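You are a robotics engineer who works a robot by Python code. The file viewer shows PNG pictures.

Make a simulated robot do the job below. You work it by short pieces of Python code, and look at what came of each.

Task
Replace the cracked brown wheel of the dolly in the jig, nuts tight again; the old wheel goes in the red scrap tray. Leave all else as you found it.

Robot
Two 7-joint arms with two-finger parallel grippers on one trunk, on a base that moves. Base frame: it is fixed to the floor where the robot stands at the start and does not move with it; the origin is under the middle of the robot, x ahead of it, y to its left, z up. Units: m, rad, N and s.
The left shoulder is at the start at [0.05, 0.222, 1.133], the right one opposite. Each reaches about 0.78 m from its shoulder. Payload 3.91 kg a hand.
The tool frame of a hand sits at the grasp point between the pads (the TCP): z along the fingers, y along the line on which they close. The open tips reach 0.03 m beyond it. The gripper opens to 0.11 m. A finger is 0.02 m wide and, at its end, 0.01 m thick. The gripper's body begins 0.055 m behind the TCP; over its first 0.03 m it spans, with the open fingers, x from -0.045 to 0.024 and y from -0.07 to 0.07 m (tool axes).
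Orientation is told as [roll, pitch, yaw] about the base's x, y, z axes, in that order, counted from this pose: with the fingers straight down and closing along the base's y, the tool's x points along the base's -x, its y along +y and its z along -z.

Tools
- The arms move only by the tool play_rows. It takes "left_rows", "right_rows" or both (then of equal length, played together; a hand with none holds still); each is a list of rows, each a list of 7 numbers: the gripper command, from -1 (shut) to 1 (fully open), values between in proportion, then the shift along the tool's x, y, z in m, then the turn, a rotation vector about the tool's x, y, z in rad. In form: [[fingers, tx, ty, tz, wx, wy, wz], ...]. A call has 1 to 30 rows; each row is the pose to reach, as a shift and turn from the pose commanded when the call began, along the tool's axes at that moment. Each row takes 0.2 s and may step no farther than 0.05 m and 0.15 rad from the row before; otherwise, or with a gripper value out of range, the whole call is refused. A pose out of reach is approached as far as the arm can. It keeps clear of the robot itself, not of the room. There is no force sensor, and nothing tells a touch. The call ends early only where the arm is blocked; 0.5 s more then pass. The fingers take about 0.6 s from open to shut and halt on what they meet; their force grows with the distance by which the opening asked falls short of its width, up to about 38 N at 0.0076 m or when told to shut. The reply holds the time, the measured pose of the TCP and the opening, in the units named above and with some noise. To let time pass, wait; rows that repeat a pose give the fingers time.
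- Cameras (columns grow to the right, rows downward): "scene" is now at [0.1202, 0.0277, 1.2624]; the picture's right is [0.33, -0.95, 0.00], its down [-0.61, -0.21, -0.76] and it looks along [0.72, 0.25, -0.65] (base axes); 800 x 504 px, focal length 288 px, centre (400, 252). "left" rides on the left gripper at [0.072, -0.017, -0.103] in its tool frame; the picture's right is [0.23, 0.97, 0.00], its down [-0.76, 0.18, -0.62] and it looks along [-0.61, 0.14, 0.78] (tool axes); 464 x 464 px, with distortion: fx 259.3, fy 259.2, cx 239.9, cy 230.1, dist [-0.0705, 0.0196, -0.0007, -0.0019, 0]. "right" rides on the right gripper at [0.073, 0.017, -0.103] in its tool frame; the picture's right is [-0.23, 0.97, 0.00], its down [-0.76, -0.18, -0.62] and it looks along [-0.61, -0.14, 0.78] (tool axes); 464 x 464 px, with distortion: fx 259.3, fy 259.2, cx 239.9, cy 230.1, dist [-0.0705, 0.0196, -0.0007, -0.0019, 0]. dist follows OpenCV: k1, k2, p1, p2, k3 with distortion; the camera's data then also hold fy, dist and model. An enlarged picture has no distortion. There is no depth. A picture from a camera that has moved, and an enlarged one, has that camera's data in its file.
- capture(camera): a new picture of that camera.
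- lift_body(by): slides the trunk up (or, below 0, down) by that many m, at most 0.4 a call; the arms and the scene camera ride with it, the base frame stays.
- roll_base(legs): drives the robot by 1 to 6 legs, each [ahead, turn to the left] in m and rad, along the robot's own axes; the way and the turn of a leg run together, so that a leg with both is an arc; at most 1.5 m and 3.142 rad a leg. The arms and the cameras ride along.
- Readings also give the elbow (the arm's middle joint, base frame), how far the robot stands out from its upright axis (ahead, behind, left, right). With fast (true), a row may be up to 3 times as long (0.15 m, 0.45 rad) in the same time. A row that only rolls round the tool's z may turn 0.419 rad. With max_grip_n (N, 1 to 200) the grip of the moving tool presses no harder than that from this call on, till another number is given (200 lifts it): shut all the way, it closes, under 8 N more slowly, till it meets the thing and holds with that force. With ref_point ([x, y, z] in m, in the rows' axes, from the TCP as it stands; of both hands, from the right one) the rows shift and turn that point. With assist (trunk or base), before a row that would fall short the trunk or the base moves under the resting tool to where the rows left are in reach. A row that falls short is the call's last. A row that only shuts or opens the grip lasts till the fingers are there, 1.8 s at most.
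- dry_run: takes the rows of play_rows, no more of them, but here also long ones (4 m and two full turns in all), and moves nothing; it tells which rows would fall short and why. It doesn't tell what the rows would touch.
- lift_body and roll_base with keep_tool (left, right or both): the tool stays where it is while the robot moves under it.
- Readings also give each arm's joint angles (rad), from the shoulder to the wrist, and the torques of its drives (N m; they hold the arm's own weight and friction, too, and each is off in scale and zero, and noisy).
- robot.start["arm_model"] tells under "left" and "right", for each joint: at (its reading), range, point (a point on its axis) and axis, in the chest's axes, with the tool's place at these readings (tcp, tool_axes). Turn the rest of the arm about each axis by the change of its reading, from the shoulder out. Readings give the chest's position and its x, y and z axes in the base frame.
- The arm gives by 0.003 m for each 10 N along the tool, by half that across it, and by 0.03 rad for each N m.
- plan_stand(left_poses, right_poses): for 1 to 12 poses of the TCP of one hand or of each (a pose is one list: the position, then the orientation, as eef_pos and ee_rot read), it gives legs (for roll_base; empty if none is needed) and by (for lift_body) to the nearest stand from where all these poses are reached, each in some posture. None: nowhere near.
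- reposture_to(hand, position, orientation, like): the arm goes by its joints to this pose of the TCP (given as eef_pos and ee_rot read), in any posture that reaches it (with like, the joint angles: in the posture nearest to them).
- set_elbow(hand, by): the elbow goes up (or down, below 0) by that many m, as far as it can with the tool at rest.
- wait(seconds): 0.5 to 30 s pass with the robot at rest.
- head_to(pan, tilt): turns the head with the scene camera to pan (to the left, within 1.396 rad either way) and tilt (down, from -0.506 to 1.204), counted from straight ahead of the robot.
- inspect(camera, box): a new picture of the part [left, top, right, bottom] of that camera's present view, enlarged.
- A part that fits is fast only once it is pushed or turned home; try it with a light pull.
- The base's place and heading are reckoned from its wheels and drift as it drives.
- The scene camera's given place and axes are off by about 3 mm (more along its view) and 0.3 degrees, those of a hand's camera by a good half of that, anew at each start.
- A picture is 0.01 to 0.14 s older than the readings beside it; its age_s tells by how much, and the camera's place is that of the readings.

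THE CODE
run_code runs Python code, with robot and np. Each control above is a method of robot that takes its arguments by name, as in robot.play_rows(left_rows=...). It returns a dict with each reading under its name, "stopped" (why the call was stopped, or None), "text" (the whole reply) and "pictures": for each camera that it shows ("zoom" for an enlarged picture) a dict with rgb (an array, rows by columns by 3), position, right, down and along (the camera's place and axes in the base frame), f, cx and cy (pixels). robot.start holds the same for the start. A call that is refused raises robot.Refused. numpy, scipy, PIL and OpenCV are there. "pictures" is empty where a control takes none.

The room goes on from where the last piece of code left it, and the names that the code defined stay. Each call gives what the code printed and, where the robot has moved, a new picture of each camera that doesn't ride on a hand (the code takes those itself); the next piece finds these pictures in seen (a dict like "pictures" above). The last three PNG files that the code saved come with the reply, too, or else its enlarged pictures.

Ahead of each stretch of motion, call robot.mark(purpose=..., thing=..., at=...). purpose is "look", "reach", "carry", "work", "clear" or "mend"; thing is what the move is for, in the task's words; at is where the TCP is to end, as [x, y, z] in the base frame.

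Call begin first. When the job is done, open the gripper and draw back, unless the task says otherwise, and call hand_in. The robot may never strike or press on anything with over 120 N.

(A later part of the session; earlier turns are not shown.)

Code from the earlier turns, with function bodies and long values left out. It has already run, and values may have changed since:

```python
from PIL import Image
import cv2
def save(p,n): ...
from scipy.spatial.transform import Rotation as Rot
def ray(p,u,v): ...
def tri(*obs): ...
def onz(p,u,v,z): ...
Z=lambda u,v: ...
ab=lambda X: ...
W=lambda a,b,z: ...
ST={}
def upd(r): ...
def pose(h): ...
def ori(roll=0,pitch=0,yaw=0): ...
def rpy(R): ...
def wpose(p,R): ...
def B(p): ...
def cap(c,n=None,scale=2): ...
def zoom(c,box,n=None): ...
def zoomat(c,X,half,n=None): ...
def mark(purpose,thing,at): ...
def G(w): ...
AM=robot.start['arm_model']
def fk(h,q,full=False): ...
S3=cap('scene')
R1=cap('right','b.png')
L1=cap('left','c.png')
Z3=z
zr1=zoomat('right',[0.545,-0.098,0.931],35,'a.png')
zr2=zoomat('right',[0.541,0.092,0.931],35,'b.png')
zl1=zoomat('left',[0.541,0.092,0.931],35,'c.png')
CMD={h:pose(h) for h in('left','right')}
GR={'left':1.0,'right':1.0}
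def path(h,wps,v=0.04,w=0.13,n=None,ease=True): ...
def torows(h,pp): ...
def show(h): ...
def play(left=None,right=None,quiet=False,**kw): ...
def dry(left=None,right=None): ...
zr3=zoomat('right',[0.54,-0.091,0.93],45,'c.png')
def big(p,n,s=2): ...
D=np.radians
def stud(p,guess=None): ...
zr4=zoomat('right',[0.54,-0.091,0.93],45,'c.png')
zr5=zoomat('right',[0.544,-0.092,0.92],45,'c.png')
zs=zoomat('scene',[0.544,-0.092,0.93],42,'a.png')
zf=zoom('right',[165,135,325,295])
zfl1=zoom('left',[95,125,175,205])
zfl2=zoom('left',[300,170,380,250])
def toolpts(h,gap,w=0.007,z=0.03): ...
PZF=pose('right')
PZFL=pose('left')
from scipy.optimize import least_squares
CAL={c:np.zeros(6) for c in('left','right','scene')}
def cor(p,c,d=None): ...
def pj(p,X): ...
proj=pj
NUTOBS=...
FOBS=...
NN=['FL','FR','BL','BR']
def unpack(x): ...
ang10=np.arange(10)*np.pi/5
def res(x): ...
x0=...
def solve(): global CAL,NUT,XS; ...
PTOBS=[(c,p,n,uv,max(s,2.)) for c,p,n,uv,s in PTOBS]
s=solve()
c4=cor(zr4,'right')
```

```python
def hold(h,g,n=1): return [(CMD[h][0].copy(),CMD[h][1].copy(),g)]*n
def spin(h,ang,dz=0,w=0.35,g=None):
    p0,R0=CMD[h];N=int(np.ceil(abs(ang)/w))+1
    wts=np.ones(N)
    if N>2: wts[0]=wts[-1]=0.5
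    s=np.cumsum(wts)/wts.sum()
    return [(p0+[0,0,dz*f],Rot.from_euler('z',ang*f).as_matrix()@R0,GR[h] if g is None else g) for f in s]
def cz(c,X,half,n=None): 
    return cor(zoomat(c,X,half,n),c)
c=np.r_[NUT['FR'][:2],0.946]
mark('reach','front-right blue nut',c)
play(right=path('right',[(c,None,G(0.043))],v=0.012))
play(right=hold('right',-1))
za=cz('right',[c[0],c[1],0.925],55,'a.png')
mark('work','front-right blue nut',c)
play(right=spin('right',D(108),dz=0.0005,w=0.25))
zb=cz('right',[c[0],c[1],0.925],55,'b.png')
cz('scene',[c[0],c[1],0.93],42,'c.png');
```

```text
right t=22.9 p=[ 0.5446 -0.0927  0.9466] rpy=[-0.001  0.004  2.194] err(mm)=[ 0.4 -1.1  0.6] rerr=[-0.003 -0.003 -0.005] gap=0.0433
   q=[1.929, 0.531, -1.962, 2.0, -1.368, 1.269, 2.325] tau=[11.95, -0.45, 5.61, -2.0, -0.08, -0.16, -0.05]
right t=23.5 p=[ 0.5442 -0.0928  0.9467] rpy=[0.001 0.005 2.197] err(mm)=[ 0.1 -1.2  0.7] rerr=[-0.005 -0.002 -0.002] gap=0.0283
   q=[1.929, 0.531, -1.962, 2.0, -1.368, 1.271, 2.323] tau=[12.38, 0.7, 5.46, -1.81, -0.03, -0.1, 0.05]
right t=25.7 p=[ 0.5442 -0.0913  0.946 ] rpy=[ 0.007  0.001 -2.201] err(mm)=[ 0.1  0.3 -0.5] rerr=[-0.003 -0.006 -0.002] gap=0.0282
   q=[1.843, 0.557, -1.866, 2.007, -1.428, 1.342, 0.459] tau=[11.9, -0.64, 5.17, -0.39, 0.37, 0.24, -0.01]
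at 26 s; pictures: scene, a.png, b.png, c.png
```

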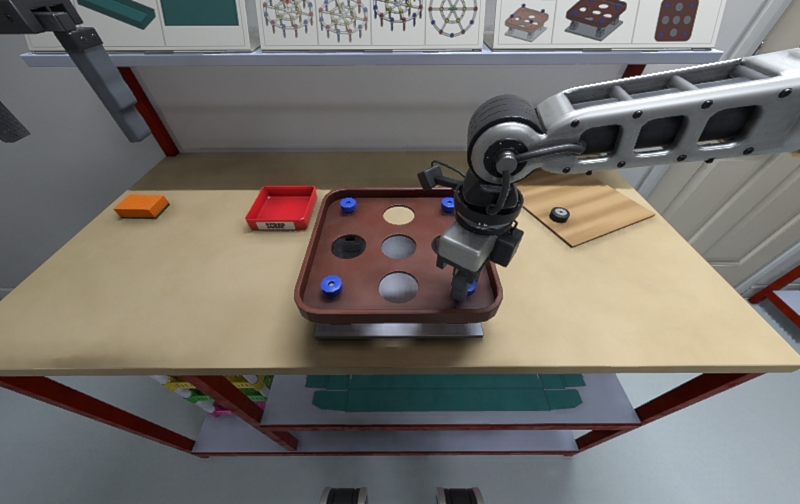

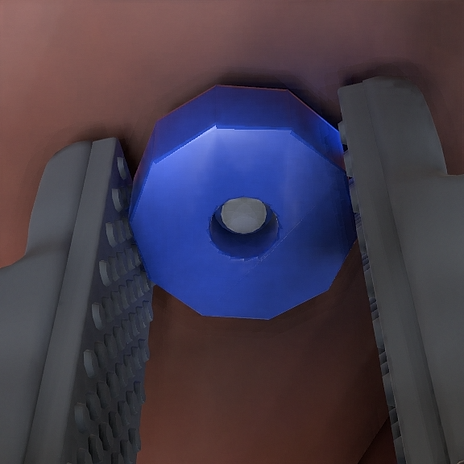

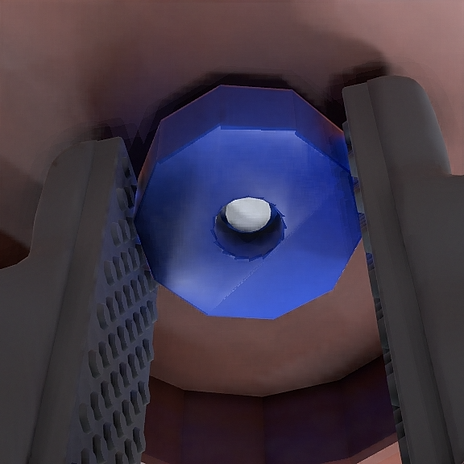

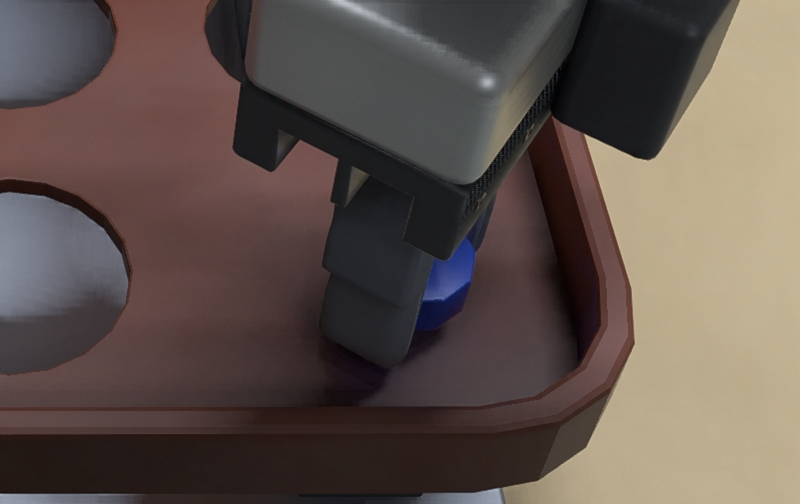

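```python
pp=spin('right',D(180),dz=0.0015,w=0.33);dry(right=pp)
play(right=pp)
zc=cz('right',[c[0],c[1],0.925],55,'b.png')
cz('scene',[c[0],c[1],0.93],42,'c.png');
```

```text
every row is in reach
right t=28.5 p=[ 0.5442 -0.0927  0.9471] rpy=[0.002 0.006 0.946] err(mm)=[ 0.  -1.1 -0.9] rerr=[-0.004  0.005  0.004] gap=0.0282
   q=[1.737, 0.578, -1.747, 1.998, -1.477, 1.443, -2.686] tau=[13.13, 0.16, 7.63, -2.02, -0.37, -0.49, 0.03]
at 29 s; pictures: scene, b.png, c.png
```

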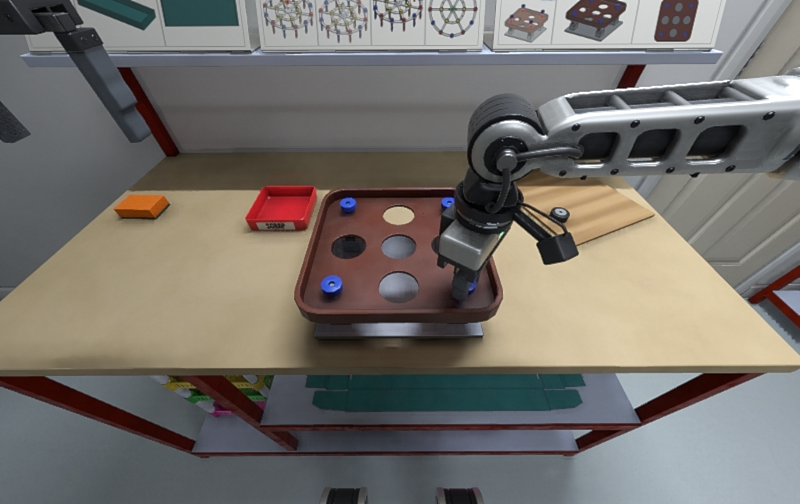

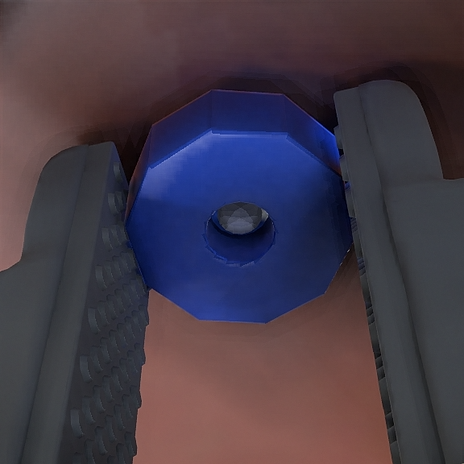

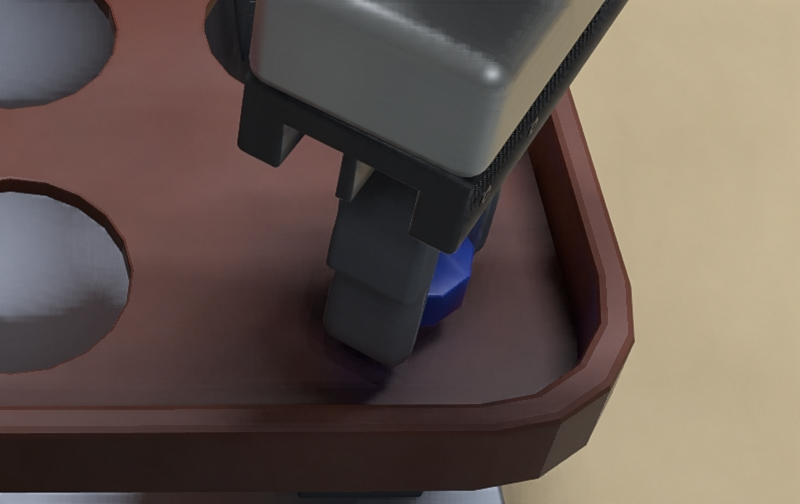

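```python
def yawof(h): return rpy(CMD[h][1])[2]
def setz(h,z,g,n=1): 
    p=CMD[h][0].copy();p[2]=z;return [(p,CMD[h][1].copy(),g)]*n
def chain(h,*fs):
    keep=(CMD[h],GR[h]);out=[]
    for f in fs:
        x=f();out+=x;CMD[h]=(x[-1][0],x[-1][1]);GR[h]=x[-1][2]
    CMD[h],GR[h]=keep;return out
h='right'
pp=chain(h,lambda:setz(h,0.947,G(0.042)),lambda:spin(h,D(-288),w=0.4),lambda:hold(h,-1))
play(right=pp)
za=cz('right',[c[0],c[1],0.926],55,'a.png')
play(right=spin('right',D(298),dz=0.003,w=0.4))
zb=cz('right',[c[0],c[1],0.927],55,'b.png')
cz('scene',[c[0],c[1],0.93],42,'c.png');
```

```text
right t=32.7 p=[ 0.5442 -0.0924  0.9468] rpy=[0.001 0.002 2.201] err(mm)=[ 0.  -0.8 -0.2] rerr=[-0.002 -0.     0.002] gap=0.0273
   q=[1.915, 0.536, -1.95, 2.002, -1.377, 1.276, 2.321] tau=[11.95, -0.56, 5.44, -1.78, -0.04, -0.12, -0.01]
right t=36.4 p=[ 0.5432 -0.092   0.9482] rpy=[-0.003  0.003  1.113] err(mm)=[-1.  -0.4 -1.8] rerr=[-0.004 -0.001 -0.004] gap=0.0269
   q=[1.733, 0.579, -1.726, 2.002, -1.477, 1.459, -2.85] tau=[13.15, -0.51, 7.63, -1.96, -0.18, -0.44, 0.03]
at 36 s; pictures: scene, a.png, b.png, c.png
```

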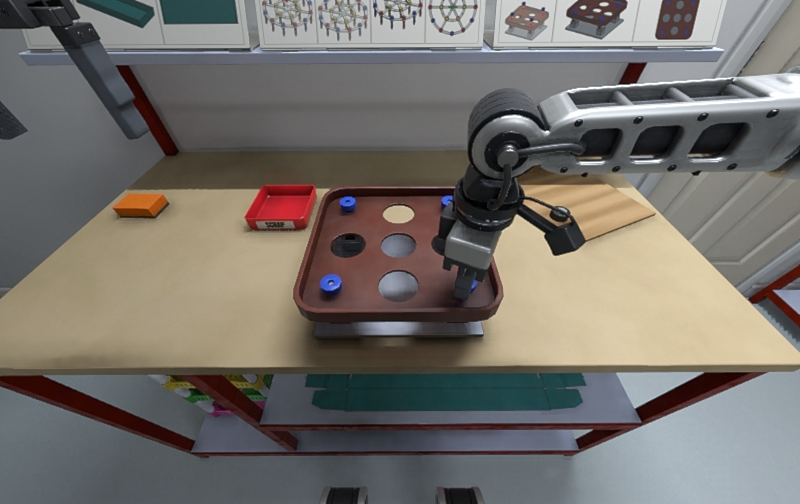

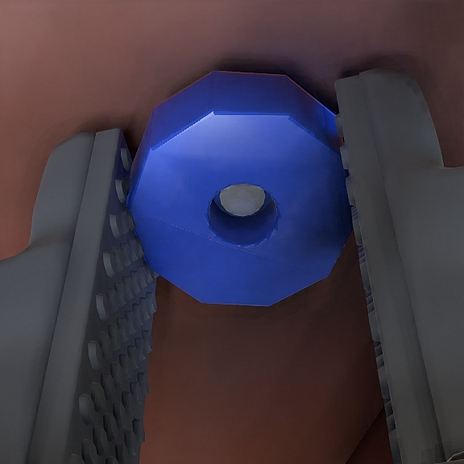

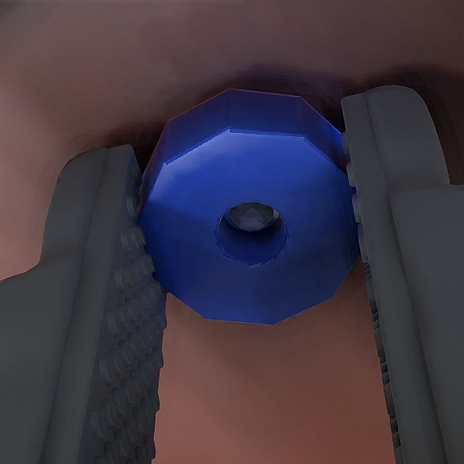

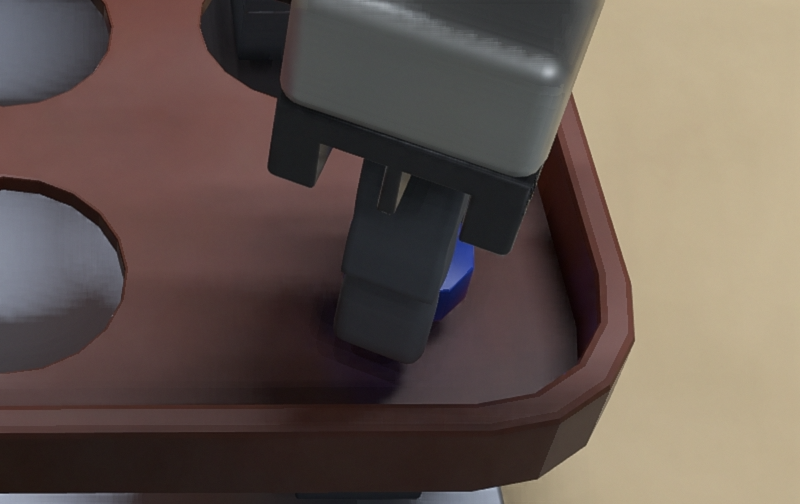

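```python
def blob(p,X,rad=0.02):
    im=p['rgb'].astype(int)
    blue=((im[...,2]>im[...,0]+35)&(im[...,2]>im[...,1]+25)).astype(np.uint8)
    n,lab,st,cen=cv2.connectedComponentsWithStats(blue);u=pj(p,X)[0]
    ks=[k for k in range(1,n) if st[k,4]>30];k=min(ks,key=lambda k:np.linalg.norm(cen[k]-u))
    hull=cv2.convexHull(np.argwhere(lab==k)[:,::-1].astype(np.int32));M=cv2.moments(hull)
    return np.array([M['m10'],M['m01']])/M['m00'],hull
Z4=cor(zoom('scene',[285,175,515,345],'a.png'),'scene');Z3c=cor(Z3,'scene')
for n in('FL','BL'):
    X=np.r_[NUT[n][:2],0.924]
    print(n,onz(Z4,*blob(Z4,X)[0],0.924),onz(Z3c,*blob(Z3c,X)[0],0.924))
print(ST['chest position'],ST['chest axes'],ST['robot x, y, heading'],ST['trunk travel left (down, up)'])
```

```text
FL [0.5447 0.0999 0.924 ] [0.5445 0.0991 0.924 ]
BL [0.7348 0.1005 0.924 ] [0.7342 0.0875 0.924 ]
[0.1572, 0.066, 1.1315] [[0.9208, 0.3901, -0.0001], [-0.3901, 0.9208, 0.0002], [0.0002, -0.0002, 1.0]] [0.1585, 0.0656, 0.4] [-0.375, 0.107]
at 36 s; pictures: a.png
```

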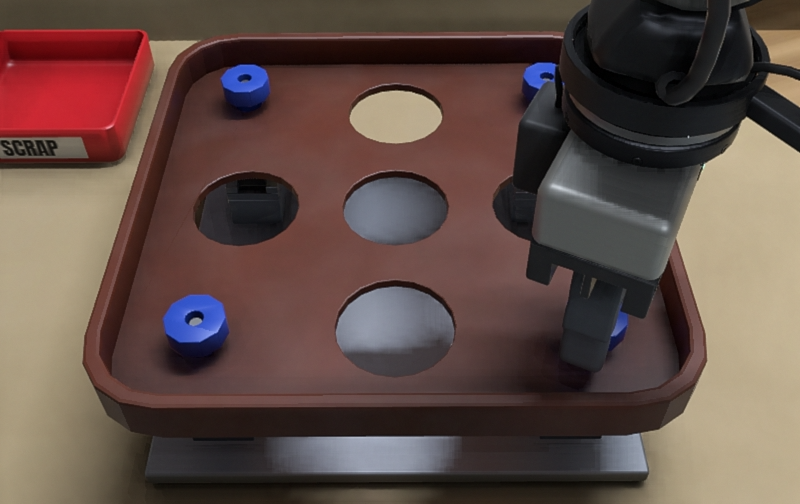

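```python
pp=chain(h,lambda:setz(h,0.948,G(0.042)),lambda:spin(h,D(-324),w=0.4),lambda:hold(h,-1))
play(right=pp)
za=cz('right',[c[0],c[1],0.927],55,'a.png')
play(right=spin('right',D(324),dz=0.003,w=0.4))
zb=cz('right',[c[0],c[1],0.928],55,'b.png')
cz('scene',[c[0],c[1],0.93],42,'c.png');
```

```text
right t=40.8 p=[ 0.5448 -0.0921  0.9474] rpy=[0.004 0.    1.741] err(mm)=[ 0.6 -0.4 -0.6] rerr=[-0.001  0.004 -0.004] gap=0.0283
   q=[1.948, 0.525, -1.974, 2.0, -1.349, 1.258, 2.773] tau=[11.48, 0.35, 5.54, -1.77, -0.03, -0.14, -0.03]
right t=44.6 p=[ 0.546  -0.0912  0.9499] rpy=[0.    0.001 1.113] err(mm)=[ 1.9  0.4 -1.1] rerr=[-0.001  0.    -0.004] gap=0.0283
   q=[1.726, 0.581, -1.726, 2.002, -1.482, 1.456, -2.852] tau=[12.99, -1.04, 7.66, -0.57, 0.19, -0.16, -0.05]
at 45 s; pictures: scene, a.png, b.png, c.png
```

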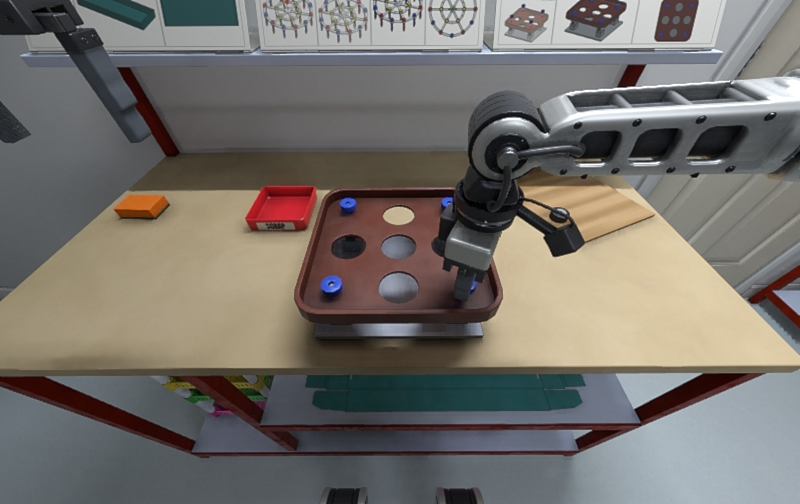

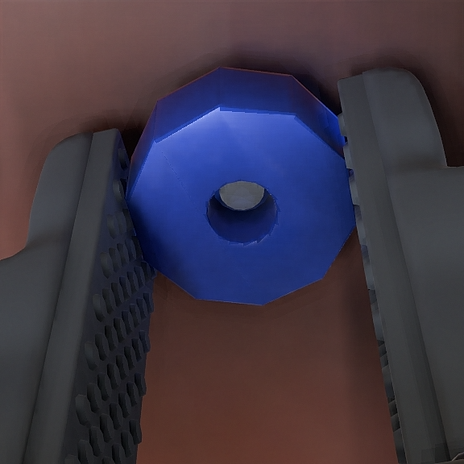

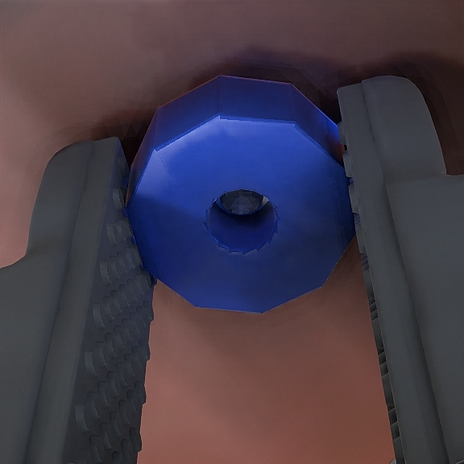

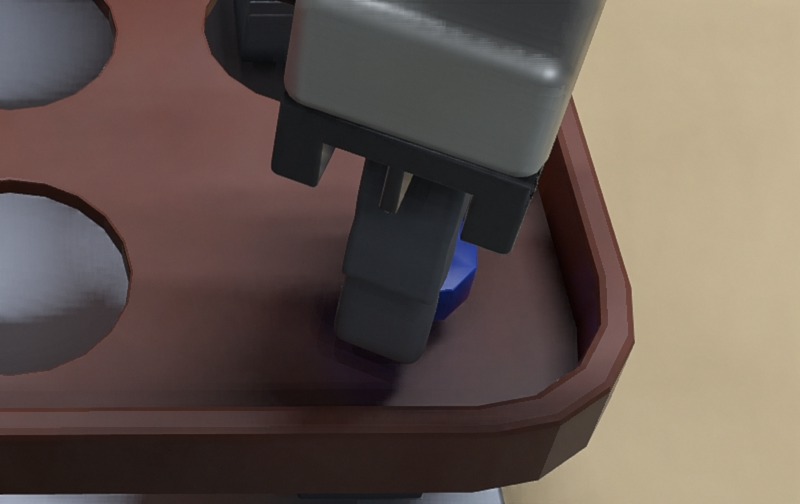

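```python
def stroke(h,z,a0,a1,dz,pics=True):
    pp=chain(h,lambda:setz(h,z,G(0.042)),lambda:spin(h,a0,w=0.4),lambda:hold(h,-1))
    play(**{h:pp})
    za=cz(h,CMD[h][0]-[0,0,0.02],45)
    play(**{h:spin(h,a1,dz=dz,w=0.4)})
    zb=cz(h,CMD[h][0]-[0,0,0.02],45)
    return za,zb
def strip(ps,n): Image.fromarray(np.hstack([p['rgb'] for p in ps])).save(n)
za,zb=stroke('right',0.949,D(-324),D(324),0.0025);strip([za,zb],'a.png')
```

```text
right t=49.3 p=[ 0.5445 -0.0905  0.9487] rpy=[0.001 0.003 1.74 ] err(mm)=[ 0.3  1.1 -0.3] rerr=[-0.003  0.    -0.005] gap=0.0287
   q=[1.948, 0.524, -1.974, 2.0, -1.353, 1.258, 2.777] tau=[11.78, 0.46, 5.21, -1.92, 0.01, -0.04, -0.02]
right t=53.0 p=[ 0.5453 -0.0913  0.9495] rpy=[-0.001 -0.003  1.114] err(mm)=[ 1.2  0.3 -2. ] rerr=[ 0.002 -0.002 -0.003] gap=0.0287
   q=[1.728, 0.586, -1.726, 2.005, -1.484, 1.45, -2.854] tau=[13.13, 0.91, 5.74, -1.46, 0.21, 0.47, 0.04]
at 53 s; pictures: scene, a.png
```

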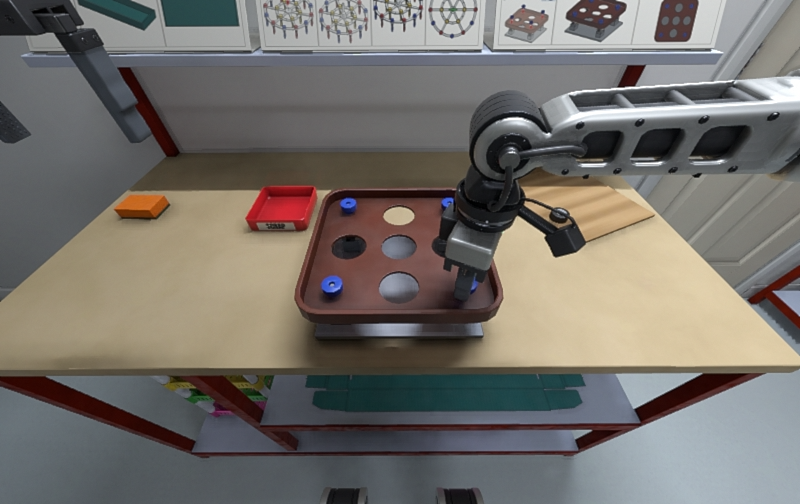

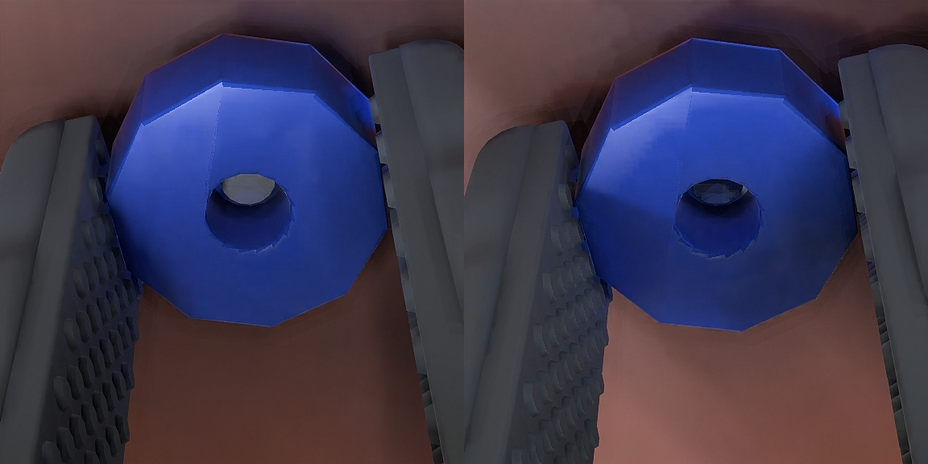

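```python
ims=[]
z=0.9495
for i in range(2):
    za,zb=stroke('right',z,D(-324),D(324),0.003);ims.append(zb)
    if pose('right')[0][2]-z>0.0024: break
    z+=0.0009
strip(ims,'a.png')
```

```text
right t=57.7 p=[ 0.5437 -0.0904  0.9486] rpy=[0.    0.005 1.744] err(mm)=[-0.4  1.2 -0.9] rerr=[-0.005 -0.001 -0.001] gap=0.0286
   q=[1.941, 0.527, -1.965, 2.0, -1.356, 1.267, 2.775] tau=[11.82, 0.11, 5.32, -1.82, 0.0, -0.11, -0.02]
right t=61.3 p=[ 0.544  -0.0914  0.9524] rpy=[-0.004 -0.002  1.118] err(mm)=[-0.2  0.2 -0.1] rerr=[ 0.    -0.004  0.001] gap=0.0286
   q=[1.731, 0.583, -1.716, 2.002, -1.475, 1.464, -2.855] tau=[11.33, 0.23, 5.89, -0.92, -0.08, -0.19, -0.01]
at 61 s; pictures: scene, a.png
```

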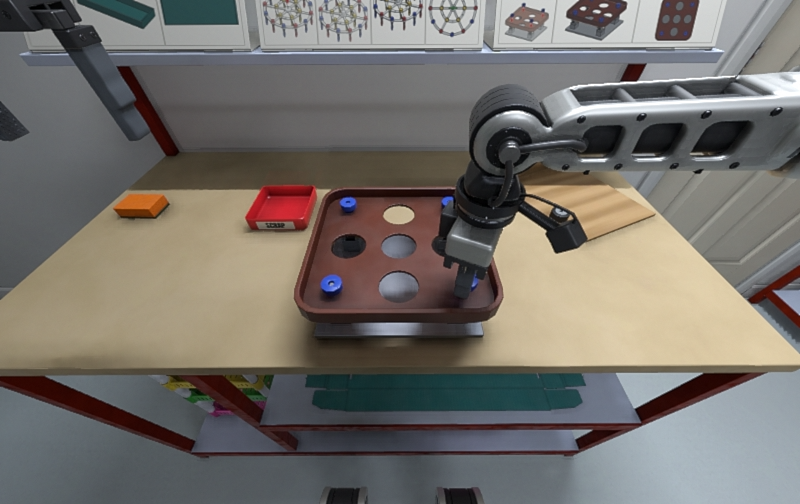

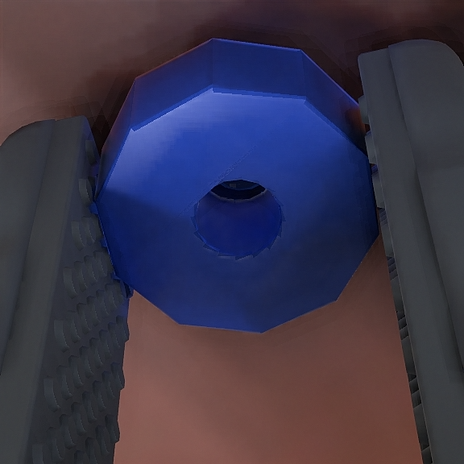

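```python
SPOT={'FR':np.array([0.53,-0.25]),'BR':np.array([0.61,-0.25]),'FL':np.array([0.54,0.53]),'BL':np.array([0.62,0.53])}
mark('carry','front-right blue nut',[*SPOT['FR'],0.88])
p0=CMD['right'][0]
play(right=path('right',[(p0+[0,0,0.022],None,None)],v=0.008))
za=cz('right',[c[0],c[1],0.935],70,'a.png')
zsx=cz('scene',[c[0],c[1],0.935],36,'c.png')
```

```text
right t=62.6 p=[ 0.5441 -0.0916  0.9739] rpy=[-0.003 -0.002  1.113] err(mm)=[-0.   0.  -0.6] rerr=[ 0.    -0.004 -0.004] gap=0.0286
   q=[1.768, 0.586, -1.681, 1.998, -1.426, 1.503, -2.857] tau=[12.3, 0.05, 6.09, -1.66, 0.02, 0.0, 0.03]
at 63 s; pictures: scene, a.png, c.png
```

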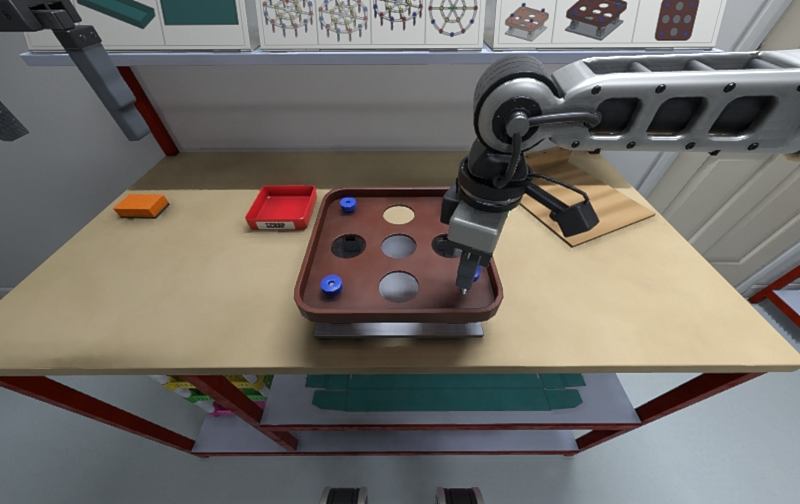

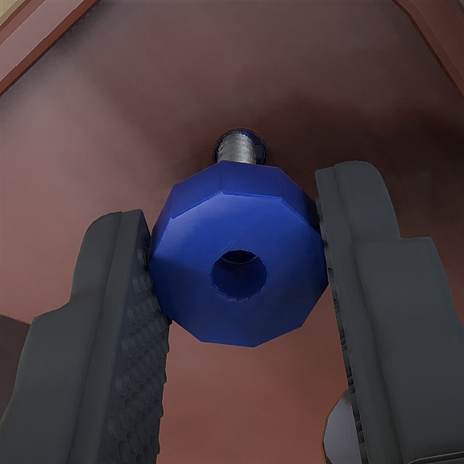

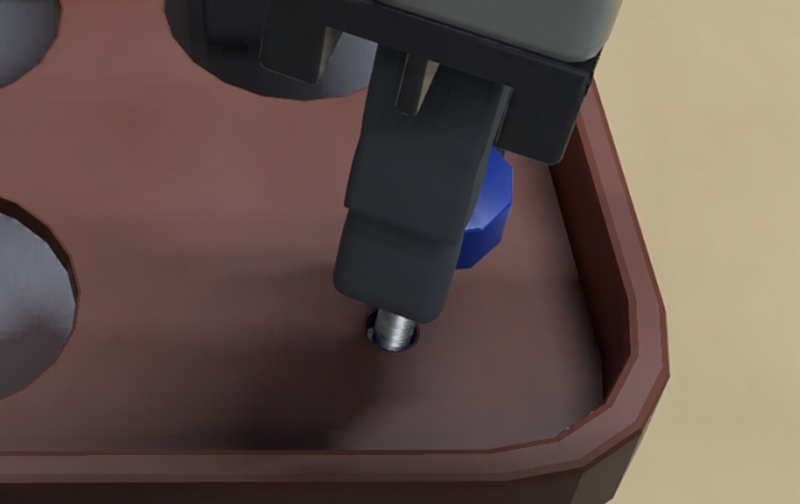

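```python
def online(p,u,v,ab_):
    o,d=ray(p,u,v);t=(np.array(ab_[:2])-o[:2])@d[:2]/(d[:2]@d[:2]);return o+t*d
print(online(zsx,392,329,c),online(za,240,148,c),tri((zsx,392,329),(za,240,148)))
R1c,L1c,S3c=cor(R1,'right'),cor(L1,'left'),cor(S3,'scene')
for z in(0.815,0.82,0.825,0.83):
    print(z,onz(R1c,0,254/2,z)[0],onz(R1c,450/2,124/2,z)[0],onz(L1c,445/2,0,z)[0],onz(L1c,927/2,156/2,z)[0],onz(S3c,400,386.5,z)[0])
print('plate corner',tri((L1c,243/2,33/2),(cor(Z3,'scene'),143,476)))
mark('carry','front-right blue nut',[*SPOT['FR'],0.84])
play(right=path('right',[([0.538,-0.19,0.975],None,None),([*SPOT['FR'],0.93],None,None),([*SPOT['FR'],0.872],ori(yaw=D(0)),None)],v=0.035))
cz('scene',[*SPOT['FR'],0.84],36,'c.png');cz('right',[*SPOT['FR'],0.84],70,'a.png');
```

```text
[ 0.5441 -0.0917  0.9087] [ 0.5437 -0.0912  0.9042] (array([ 0.5432, -0.0921,  0.9088]), array([0.0009, 0.0009]))
0.815 0.4683464552030378 0.4716447362599218 0.46642811646214216 0.4650751166153076 0.47124664198647775
0.82 0.46799545061007974 0.4712527621882361 0.46673868744631 0.46540087694963944 0.4692355061846476
0.825 0.4676444460171217 0.4708607881165504 0.4670492584304778 0.4657266372839713 0.46722437038281744
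0.83 0.46729344142416357 0.4704688140448647 0.4673598294146456 0.46605239761830314 0.4652132345809873
plate corner (array([0.5135, 0.1386, 0.8269]), array([0.0006, 0.0006]))
right t=63.8 p=[ 0.5398 -0.1712  0.9754] rpy=[-0.003 -0.002  1.113] err(mm)=[  9.8  78.8 103.4] rerr=[-0.002 -0.003  1.113] gap=0.0286
   q=[1.576, 0.864, -1.47, 2.108, -1.518, 1.658, -3.009] tau=[10.37, -0.43, 5.42, -0.91, -0.08, -0.2, 0.02]
at 64 s; pictures: scene, c.png, a.png
```

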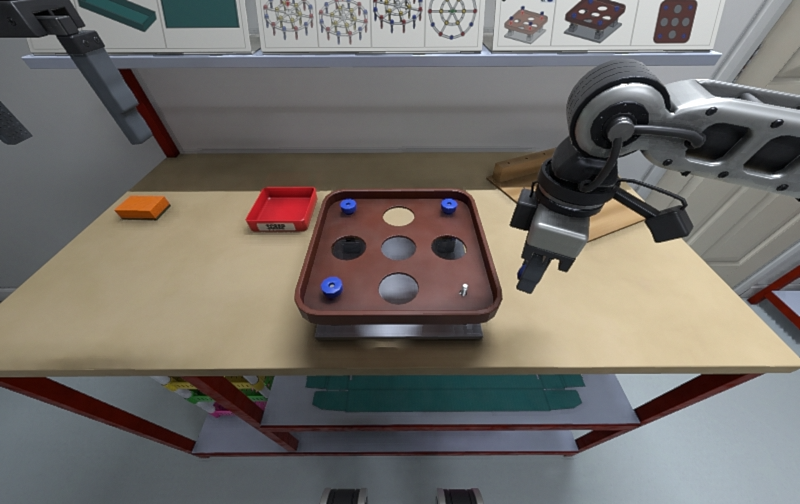

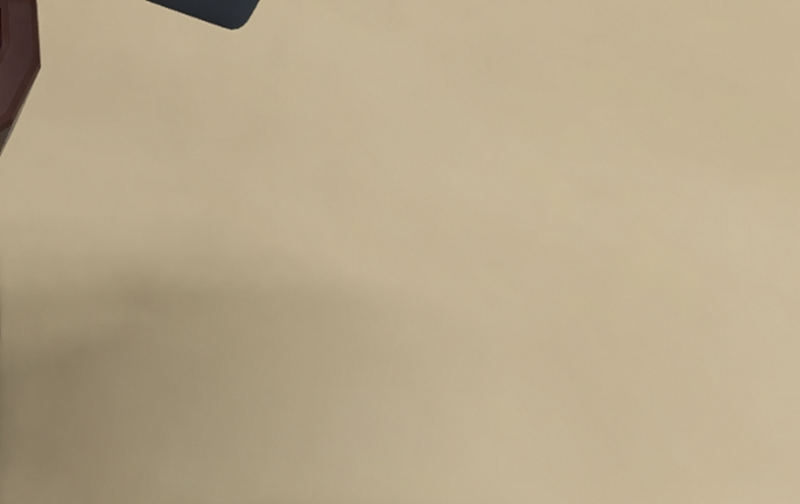

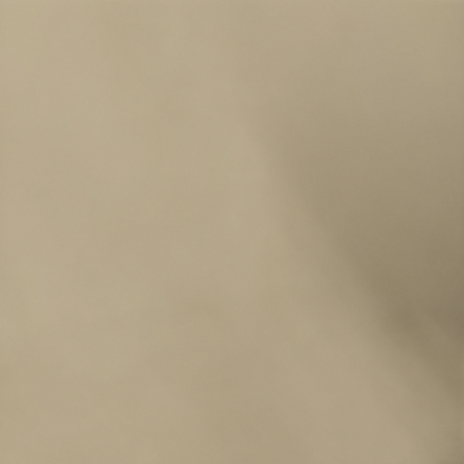

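```python
print(ST['text']);print([k for k in ST])
```

```text
t: 63.8
left_eef_pos: [0.3994, 0.5091, 1.1584]
left_ee_rot: [0.001, -0.001, 0.403]
left_finger_gap: 0.1099
left_joint angles: [-0.346, 2.3, 0.607, 1.703, 2.262, -1.607, 0.496]
left_joint torques: [7.73, 5.05, 4.65, -3.57, -0.02, 0.06, -0.01]
left_elbow: [0.1121, 0.5192, 1.3238]
right_eef_pos: [0.5638, 0.0531, 0.9754]
right_ee_rot: [-0.003, -0.002, 1.514]
right_finger_gap: 0.0286
right_joint angles: [1.576, 0.864, -1.47, 2.108, -1.518, 1.658, -3.009]
right_joint torques: [10.37, -0.43, 5.42, -0.91, -0.08, -0.2, 0.02]
right_elbow: [0.5654, -0.2319, 1.1416]
right hand out of reach, approached as far as the arm can: row 3 (row 3: joint 7 at its end (1 is at the shoulder); short by 0.005 m and 0.0 rad)
right joints allow a turn about the tool's z of: [5.934, 0.0]
trunk travel left (down, up): [-0.375, 0.107]
robot x, y, heading: [0.1586, 0.0657, 0.4]
stands out: [0.442, 0.293, 0.51, 0.497]
chest position: [0.1571, 0.0666, 1.1367]
chest axes: [[0.9208, 0.3901, 0.0002], [-0.3901, 0.9208, 0.0001], [-0.0002, -0.0002, 1.0]]
head pan, tilt: [0.002, 0.801]
['stopped', 'text', 't', 'left_eef_pos', 'left_ee_rot', 'left_finger_gap', 'left_joint angles', 'left_joint torques', 'left_elbow', 'right_eef_pos', 'right_ee_rot', 'right_finger_gap', 'right_joint angles', 'right_joint torques', 'right_elbow', 'trunk travel left (down, up)', 'robot x, y, heading', 'stands out', 'chest position', 'chest axes', 'head pan, tilt', "right joints allow a turn about the tool's z of", 'right hand out of reach, approached as far as the arm can']
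at 64 s; pictures: none, as the robot has not moved
```

```python
CMD['right']=pose('right')
def play(left=None,right=None,quiet=False,check=True,**kw):
    d={h:list(x) for h,x in(('left',left),('right',right)) if x}
    N=max(len(x) for x in d.values())
    for h in d: d[h]+= [d[h][-1]]*(N-len(d[h]))
    if check and N>1:
        idx=np.unique(np.round(np.linspace(0,N-1,min(N,30))).astype(int))
        try:
            t=robot.dry_run(**{h+'_rows':torows(h,[x[i] for i in idx]) for h,x in d.items()})['text']
        except robot.Refused as e: t='every row is in reach';print('dry refused',e)
        if 'short' in t or 'out of reach' in t or 'every row is in reach' not in t: raise RuntimeError(t)
    nch=int(np.ceil(N/30));k=int(np.ceil(N/nch))
    for i in range(0,N,k):
        r=upd(robot.play_rows(**{h+'_rows':torows(h,x[i:i+k]) for h,x in d.items()},**kw))
        for h,x in d.items():
            l=x[i:i+k][-1];CMD[h]=(l[0].copy(),l[1].copy());GR[h]=l[2]
        odd=[l for l in r['text'].split('\n') if 'out of reach' in l or 'stopped' in l or 'blocked' in l]
        if r['stopped'] or odd:
            for h in d: CMD[h]=pose(h);show(h)
            raise RuntimeError(str(r['stopped'])+str(odd))
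    if not quiet:
        for h in d: show(h)
    return r
play(right=path('right',[([*SPOT['FR'],0.93],ori(yaw=D(20)),None),([*SPOT['FR'],0.868],ori(yaw=D(0)),None)],v=0.035))
z1=cz('scene',[*SPOT['FR'],0.84],36,'c.png');z2=cz('right',[*SPOT['FR'],0.84],70,'a.png');
```

```text
right t=66.2 p=[ 0.5284 -0.2493  0.8658] rpy=[0.    0.    0.003] err(mm)=[-1.6  0.7 -2.2] rerr=[0.    0.    0.003] gap=0.0286
   q=[1.316, 1.119, -1.567, 2.126, -1.785, 1.438, -2.124] tau=[9.74, 1.45, 5.87, 0.41, 0.08, -0.07, 0.0]
at 66 s; pictures: scene, c.png, a.png
```

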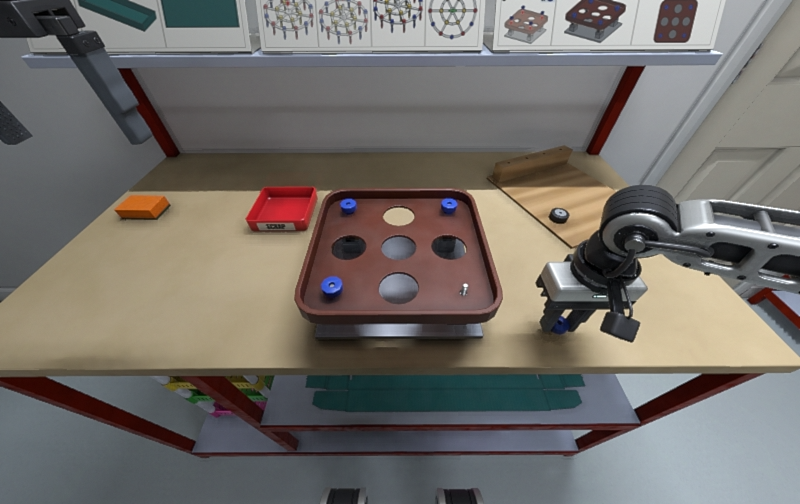

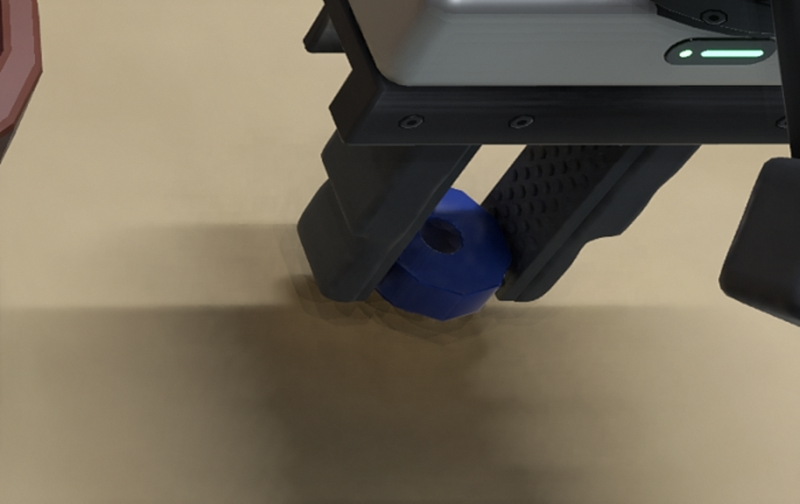

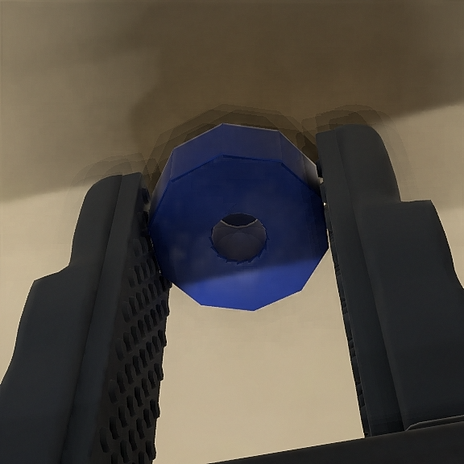

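```python
CMD['right']=(CMD['right'][0]+[-0.0012,0.0005,-0.0018],CMD['right'][1])
p0=CMD['right'][0].copy()
play(right=path('right',[([p0[0],p0[1],0.8555],None,None)],v=0.004))
```

```text
right t=67.3 p=[ 0.5294 -0.2497  0.8546] rpy=[0.    0.    0.005] err(mm)=[ 0.6 -0.2 -0.9] rerr=[0.    0.    0.005] gap=0.0286
   q=[1.293, 1.115, -1.58, 2.112, -1.808, 1.415, -2.129] tau=[9.53, 2.04, 5.35, 0.23, -0.04, -0.09, -0.02]
at 67 s; pictures: scene
```

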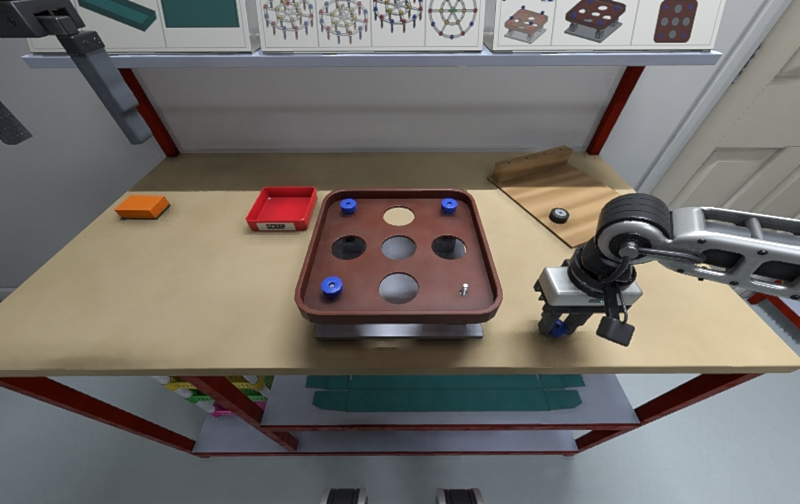

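```python
z2=cz('right',[*SPOT['FR'],0.835],60)
play(right=path('right',[([p0[0],p0[1],0.8522],None,None)],v=0.002))
z3=cz('right',[*SPOT['FR'],0.835],60);strip([z2,z3],'a.png')
```

```text
right t=67.8 p=[ 0.5287 -0.2511  0.8544] rpy=[-0.002  0.     0.005] err(mm)=[-0.1 -1.6  2.2] rerr=[-0.002 -0.     0.005] gap=0.0286
   q=[1.293, 1.112, -1.58, 2.112, -1.812, 1.417, -2.126] tau=[7.55, 0.92, 4.58, -0.18, -0.08, -0.4, 0.04]
at 68 s; pictures: scene, a.png
```

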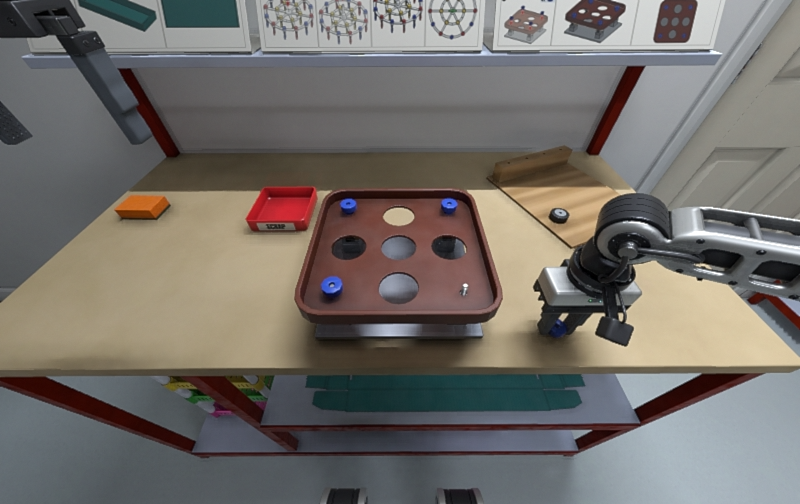

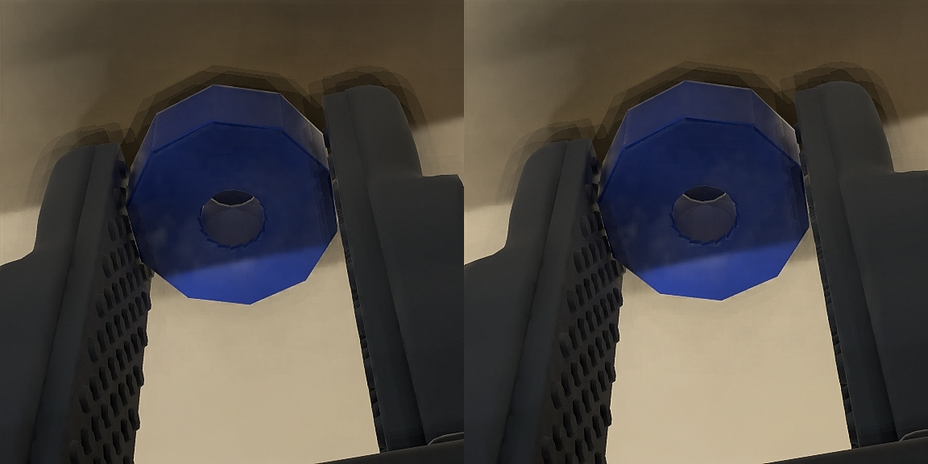

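```python
ZB=0.8545  # TCP height for a nut on the bench
PLACED={'FR':pose('right')}
mark('clear','front-right blue nut',[*SPOT['FR'],0.9])
play(right=setz('right',ZB-0.0005,G(0.045)),quiet=True)
cFL=np.r_[NUT['FL'][:2],0];cBR=np.r_[NUT['BR'][:2],0]
pr=path('right',[([*SPOT['FR'],0.90],None,None),([0.58,-0.22,0.985],ori(yaw=D(-35)),None),([0.68,-0.13,0.995],ori(yaw=D(-110)),None)],w=0.145)
pl=path('left',[(cFL+[0,0,1.0],ori(yaw=D(-105)),G(0.06))],w=0.145,n=len(pr))
print(len(pr),len(pl))
mark('reach','front-left and back-right blue nuts',cFL+[0,0,1.0])
play(left=pl,right=pr)
zl2=zoomat('left',cFL+[0,0,0.925],45);L2=cap('left');zfl=zoom('left',[155,135,315,295]);PZFL2=pose('left')
strip([zl2,zfl],'a.png')
```

```text
16 16
left t=72.5 p=[0.5438 0.0995 1.0002] rpy=[ 0.003  0.003 -1.838] err(mm)=[0.7 0.9 0.2] rerr=[ 0.002 -0.004 -0.005] gap=0.0603
   q=[-1.105, 2.56, 1.241, 1.998, 1.899, -1.363, -0.52] tau=[11.68, 0.83, 5.37, -2.44, 0.1, -0.07, -0.08]
right t=72.5 p=[ 0.6798 -0.1318  0.9969] rpy=[-0.004 -0.004 -1.921] err(mm)=[-0.2 -1.8  1.9] rerr=[-0.002  0.005 -0.001] gap=0.0446
   q=[1.646, 0.49, -1.508, 1.4, -1.52, 1.684, -0.305] tau=[15.14, -0.33, 6.41, -0.83, -0.04, -0.11, 0.01]
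at 73 s; pictures: scene, a.png
```

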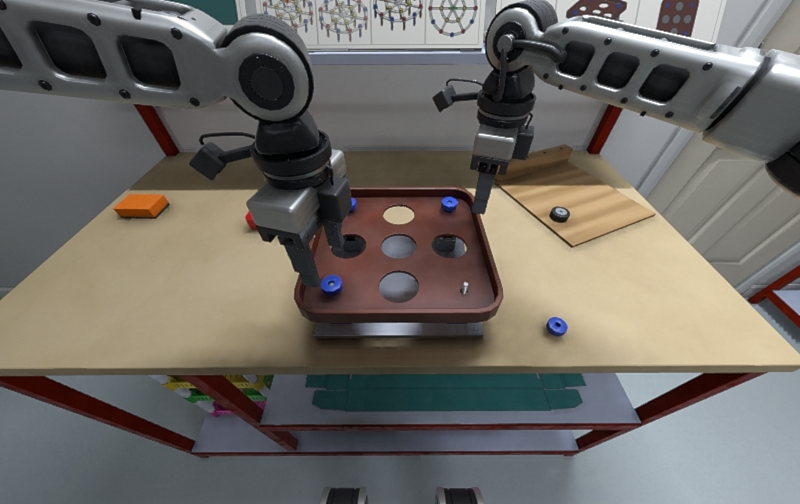

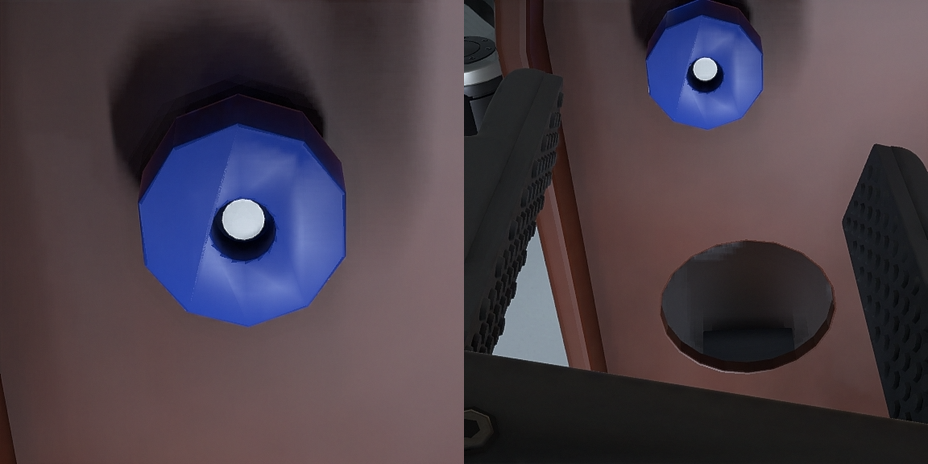

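```python
def dryto(h,*wps):
    pp=path(h,[(p,R,None) for p,R in wps]);return dry(**{h:pp})
for nm,p,y in [('FL',[0.5435,0.099,0.946],-198),('BL',[0.735,0.1,0.946],-198),('spot',[0.54,0.53,0.8545],0),('pin',[0.543,0.13,0.895],-90),('mid',[0.6,0.0,0.87],-90),('rim',[0.64,0.135,0.935],0)]:
    print(nm);dryto('left',(p,ori(yaw=D(y))))
```

```text
FL
left hand would fall short: row 9, 10, 11, 12, 13, 14 (row 9: joint 1, 2 at its end (1 is at the shoulder); short by 0.003 m and 0.07 rad; another posture of the arm reaches the last pose; with assist the robot looks for a place from which the rows are in reach)
BL
left hand would fall short: row 2, 3, 4, 5, 6, 7, 8, 9, 10, 11, 12, 13, 14 (row 2: joint 1, 2 at its end (1 is at the shoulder); short by 0.007 m and 0.052 rad; another posture of the arm reaches the last pose; with assist the robot looks for a place from which the rows are in reach)
spot
every row is in reach
pin
every row is in reach
mid
left hand would fall short: row 1, 2, 3, 4, 5, 6 (row 1: joint 1, 2 at its end (1 is at the shoulder); short by 0.01 m and 0.017 rad; another posture of the arm reaches the last pose; with assist the robot looks for a place from which the rows are in reach)
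rim
left hand would fall short: row 8, 9, 10, 11, 12, 13, 14, 15, 16 (row 8: joint 1, 2 at its end (1 is at the shoulder); short by 0.009 m and 0.122 rad; another posture of the arm reaches the last pose; with assist the robot looks for a place from which the rows are in reach)
at 73 s; pictures: scene
```

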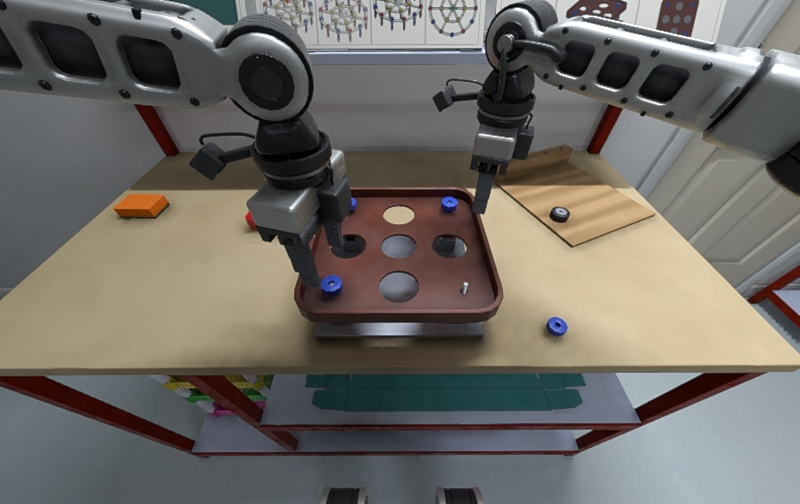

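```python
def ik(h,p,R,q0,elbow_z=None):
    rg=np.array(AM[h]['range']);q0=np.array(q0,float)
    def f(q):
        P,Rt,pts,_=fk(h,q,True)
        r=list((P-p)*100)+list(Rot.from_matrix(Rt@R.T).as_rotvec()*30)+list((q-q0)*0.02)
        if elbow_z is not None: r.append((pts[3][2]-elbow_z)*10)
        return r
    s=least_squares(f,np.clip(q0,rg[:,0]+1e-3,rg[:,1]-1e-3),bounds=(rg[:,0],rg[:,1]));return s.x,np.linalg.norm(s.fun[:3])/100
qa=np.array(ST['left_joint angles'])
print(fk('left',qa,True)[2][3])
qb,e=ik('left',cFL+[0,0,1.03],ori(yaw=D(-180)),[1.8,0.6,-1.6,2.0,1.6,-1.5,-1.8],1.17);print(qb,e)
for f in np.linspace(0,1,11):
    P,Rt,pts,_=fk('left',qa+f*(qb-qa),True);print(round(f,1),P,Rt[:,2],pts[3])
```

```text
[0.4553 0.3688 1.2428]
[ 1.707   0.6067 -1.4231  1.9774  1.765  -1.7317 -1.7466] 6.988307794346163e-08
0.0 [0.5453 0.0996 0.9998] [ 0.0031  0.0008 -1.    ] [0.4553 0.3688 1.2428]
0.1 [0.5771 0.2094 1.0348] [ 0.0976  0.1139 -0.9887] [0.3928 0.418  1.2761]
0.2 [0.5725 0.3039 1.0608] [ 0.1276  0.1376 -0.9822] [0.3261 0.4597 1.2772]
0.3 [0.55   0.3677 1.0621] [ 0.1326  0.0692 -0.9887] [0.2706 0.4915 1.248 ]
0.4 [0.5312 0.3921 1.0408] [ 0.133  -0.0687 -0.9887] [0.2394 0.5116 1.1975]
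0.5 [0.5283 0.3764 1.0121] [ 0.1209 -0.2336 -0.9648] [0.2394 0.5187 1.14  ]
0.6 [0.5392 0.3282 0.9927] [ 0.0778 -0.3734 -0.9244] [0.2702 0.5125 1.0917]
0.7 [0.5523 0.2609 0.9907] [ 0.0033 -0.4398 -0.8981] [0.3233 0.4934 1.0662]
0.8 [0.5568 0.1907 1.0021] [-0.069  -0.4003 -0.9138] [0.3851 0.4626 1.0716]
0.9 [0.551  0.1329 1.0173] [-0.084  -0.2472 -0.9653] [0.4399 0.4222 1.1085]
1.0 [0.5431 0.0986 1.03  ] [-0.  0. -1.] [0.4739 0.3745 1.17  ]
at 73 s; pictures: none, as the robot has not moved
```

```python
mark('reach','front-left blue nut',cFL+[0,0,1.04])
play(left=path('left',[([0.56,0.28,1.045],ori(yaw=D(-125)),None)],v=0.045))
tp=cFL+[0,0,1.04];tR=ori(yaw=D(-170))
qb,e=ik('left',tp,tR,qb,1.17);print(qb)
w=wpose(tp,tR)
r=upd(robot.reposture_to(hand='left',position=w[:3],orientation=w[3:],like=[float(x) for x in qb]))
print(r['stopped']);CMD['left']=(tp,tR);show('left');show('right')
zl3=zoomat('left',cFL+[0,0,0.925],38,'a.png')
```

```text
left t=74.2 p=[0.5607 0.2815 1.0438] rpy=[ 0.005 -0.005 -2.184] err(mm)=[ 0.7  1.5 -1.2] rerr=[-0.007 -0.001 -0.002] gap=0.0603
   q=[-0.801, 2.08, 0.981, 1.962, 1.937, -1.532, -1.398] tau=[8.94, 4.76, 5.57, -1.9, -0.06, -0.05, 0.01]
[ 1.6956  0.5966 -1.3844  1.9584  1.7667 -1.767  -1.576 ]
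None
left t=79.4 p=[0.5431 0.0993 1.0399] rpy=[-0.002  0.001 -2.966] err(mm)=[ 0.1  0.6 -0.1] rerr=[ 0.002 -0.001  0.001] gap=0.0603
   q=[-0.956, 2.58, 1.206, 1.962, 2.044, -1.381, -1.709] tau=[10.79, 0.12, 5.22, -2.55, 0.02, 0.09, -0.02]
right t=79.4 p=[ 0.6798 -0.1317  0.9969] rpy=[-0.004 -0.004 -1.919] err(mm)=[-0.2 -1.7  1.9] rerr=[-0.002  0.005  0.001] gap=0.0446
   q=[1.649, 0.49, -1.504, 1.4, -1.518, 1.688, -0.307] tau=[14.71, 0.4, 6.09, -0.95, -0.01, -0.11, -0.01]
at 79 s; pictures: scene, a.png
```

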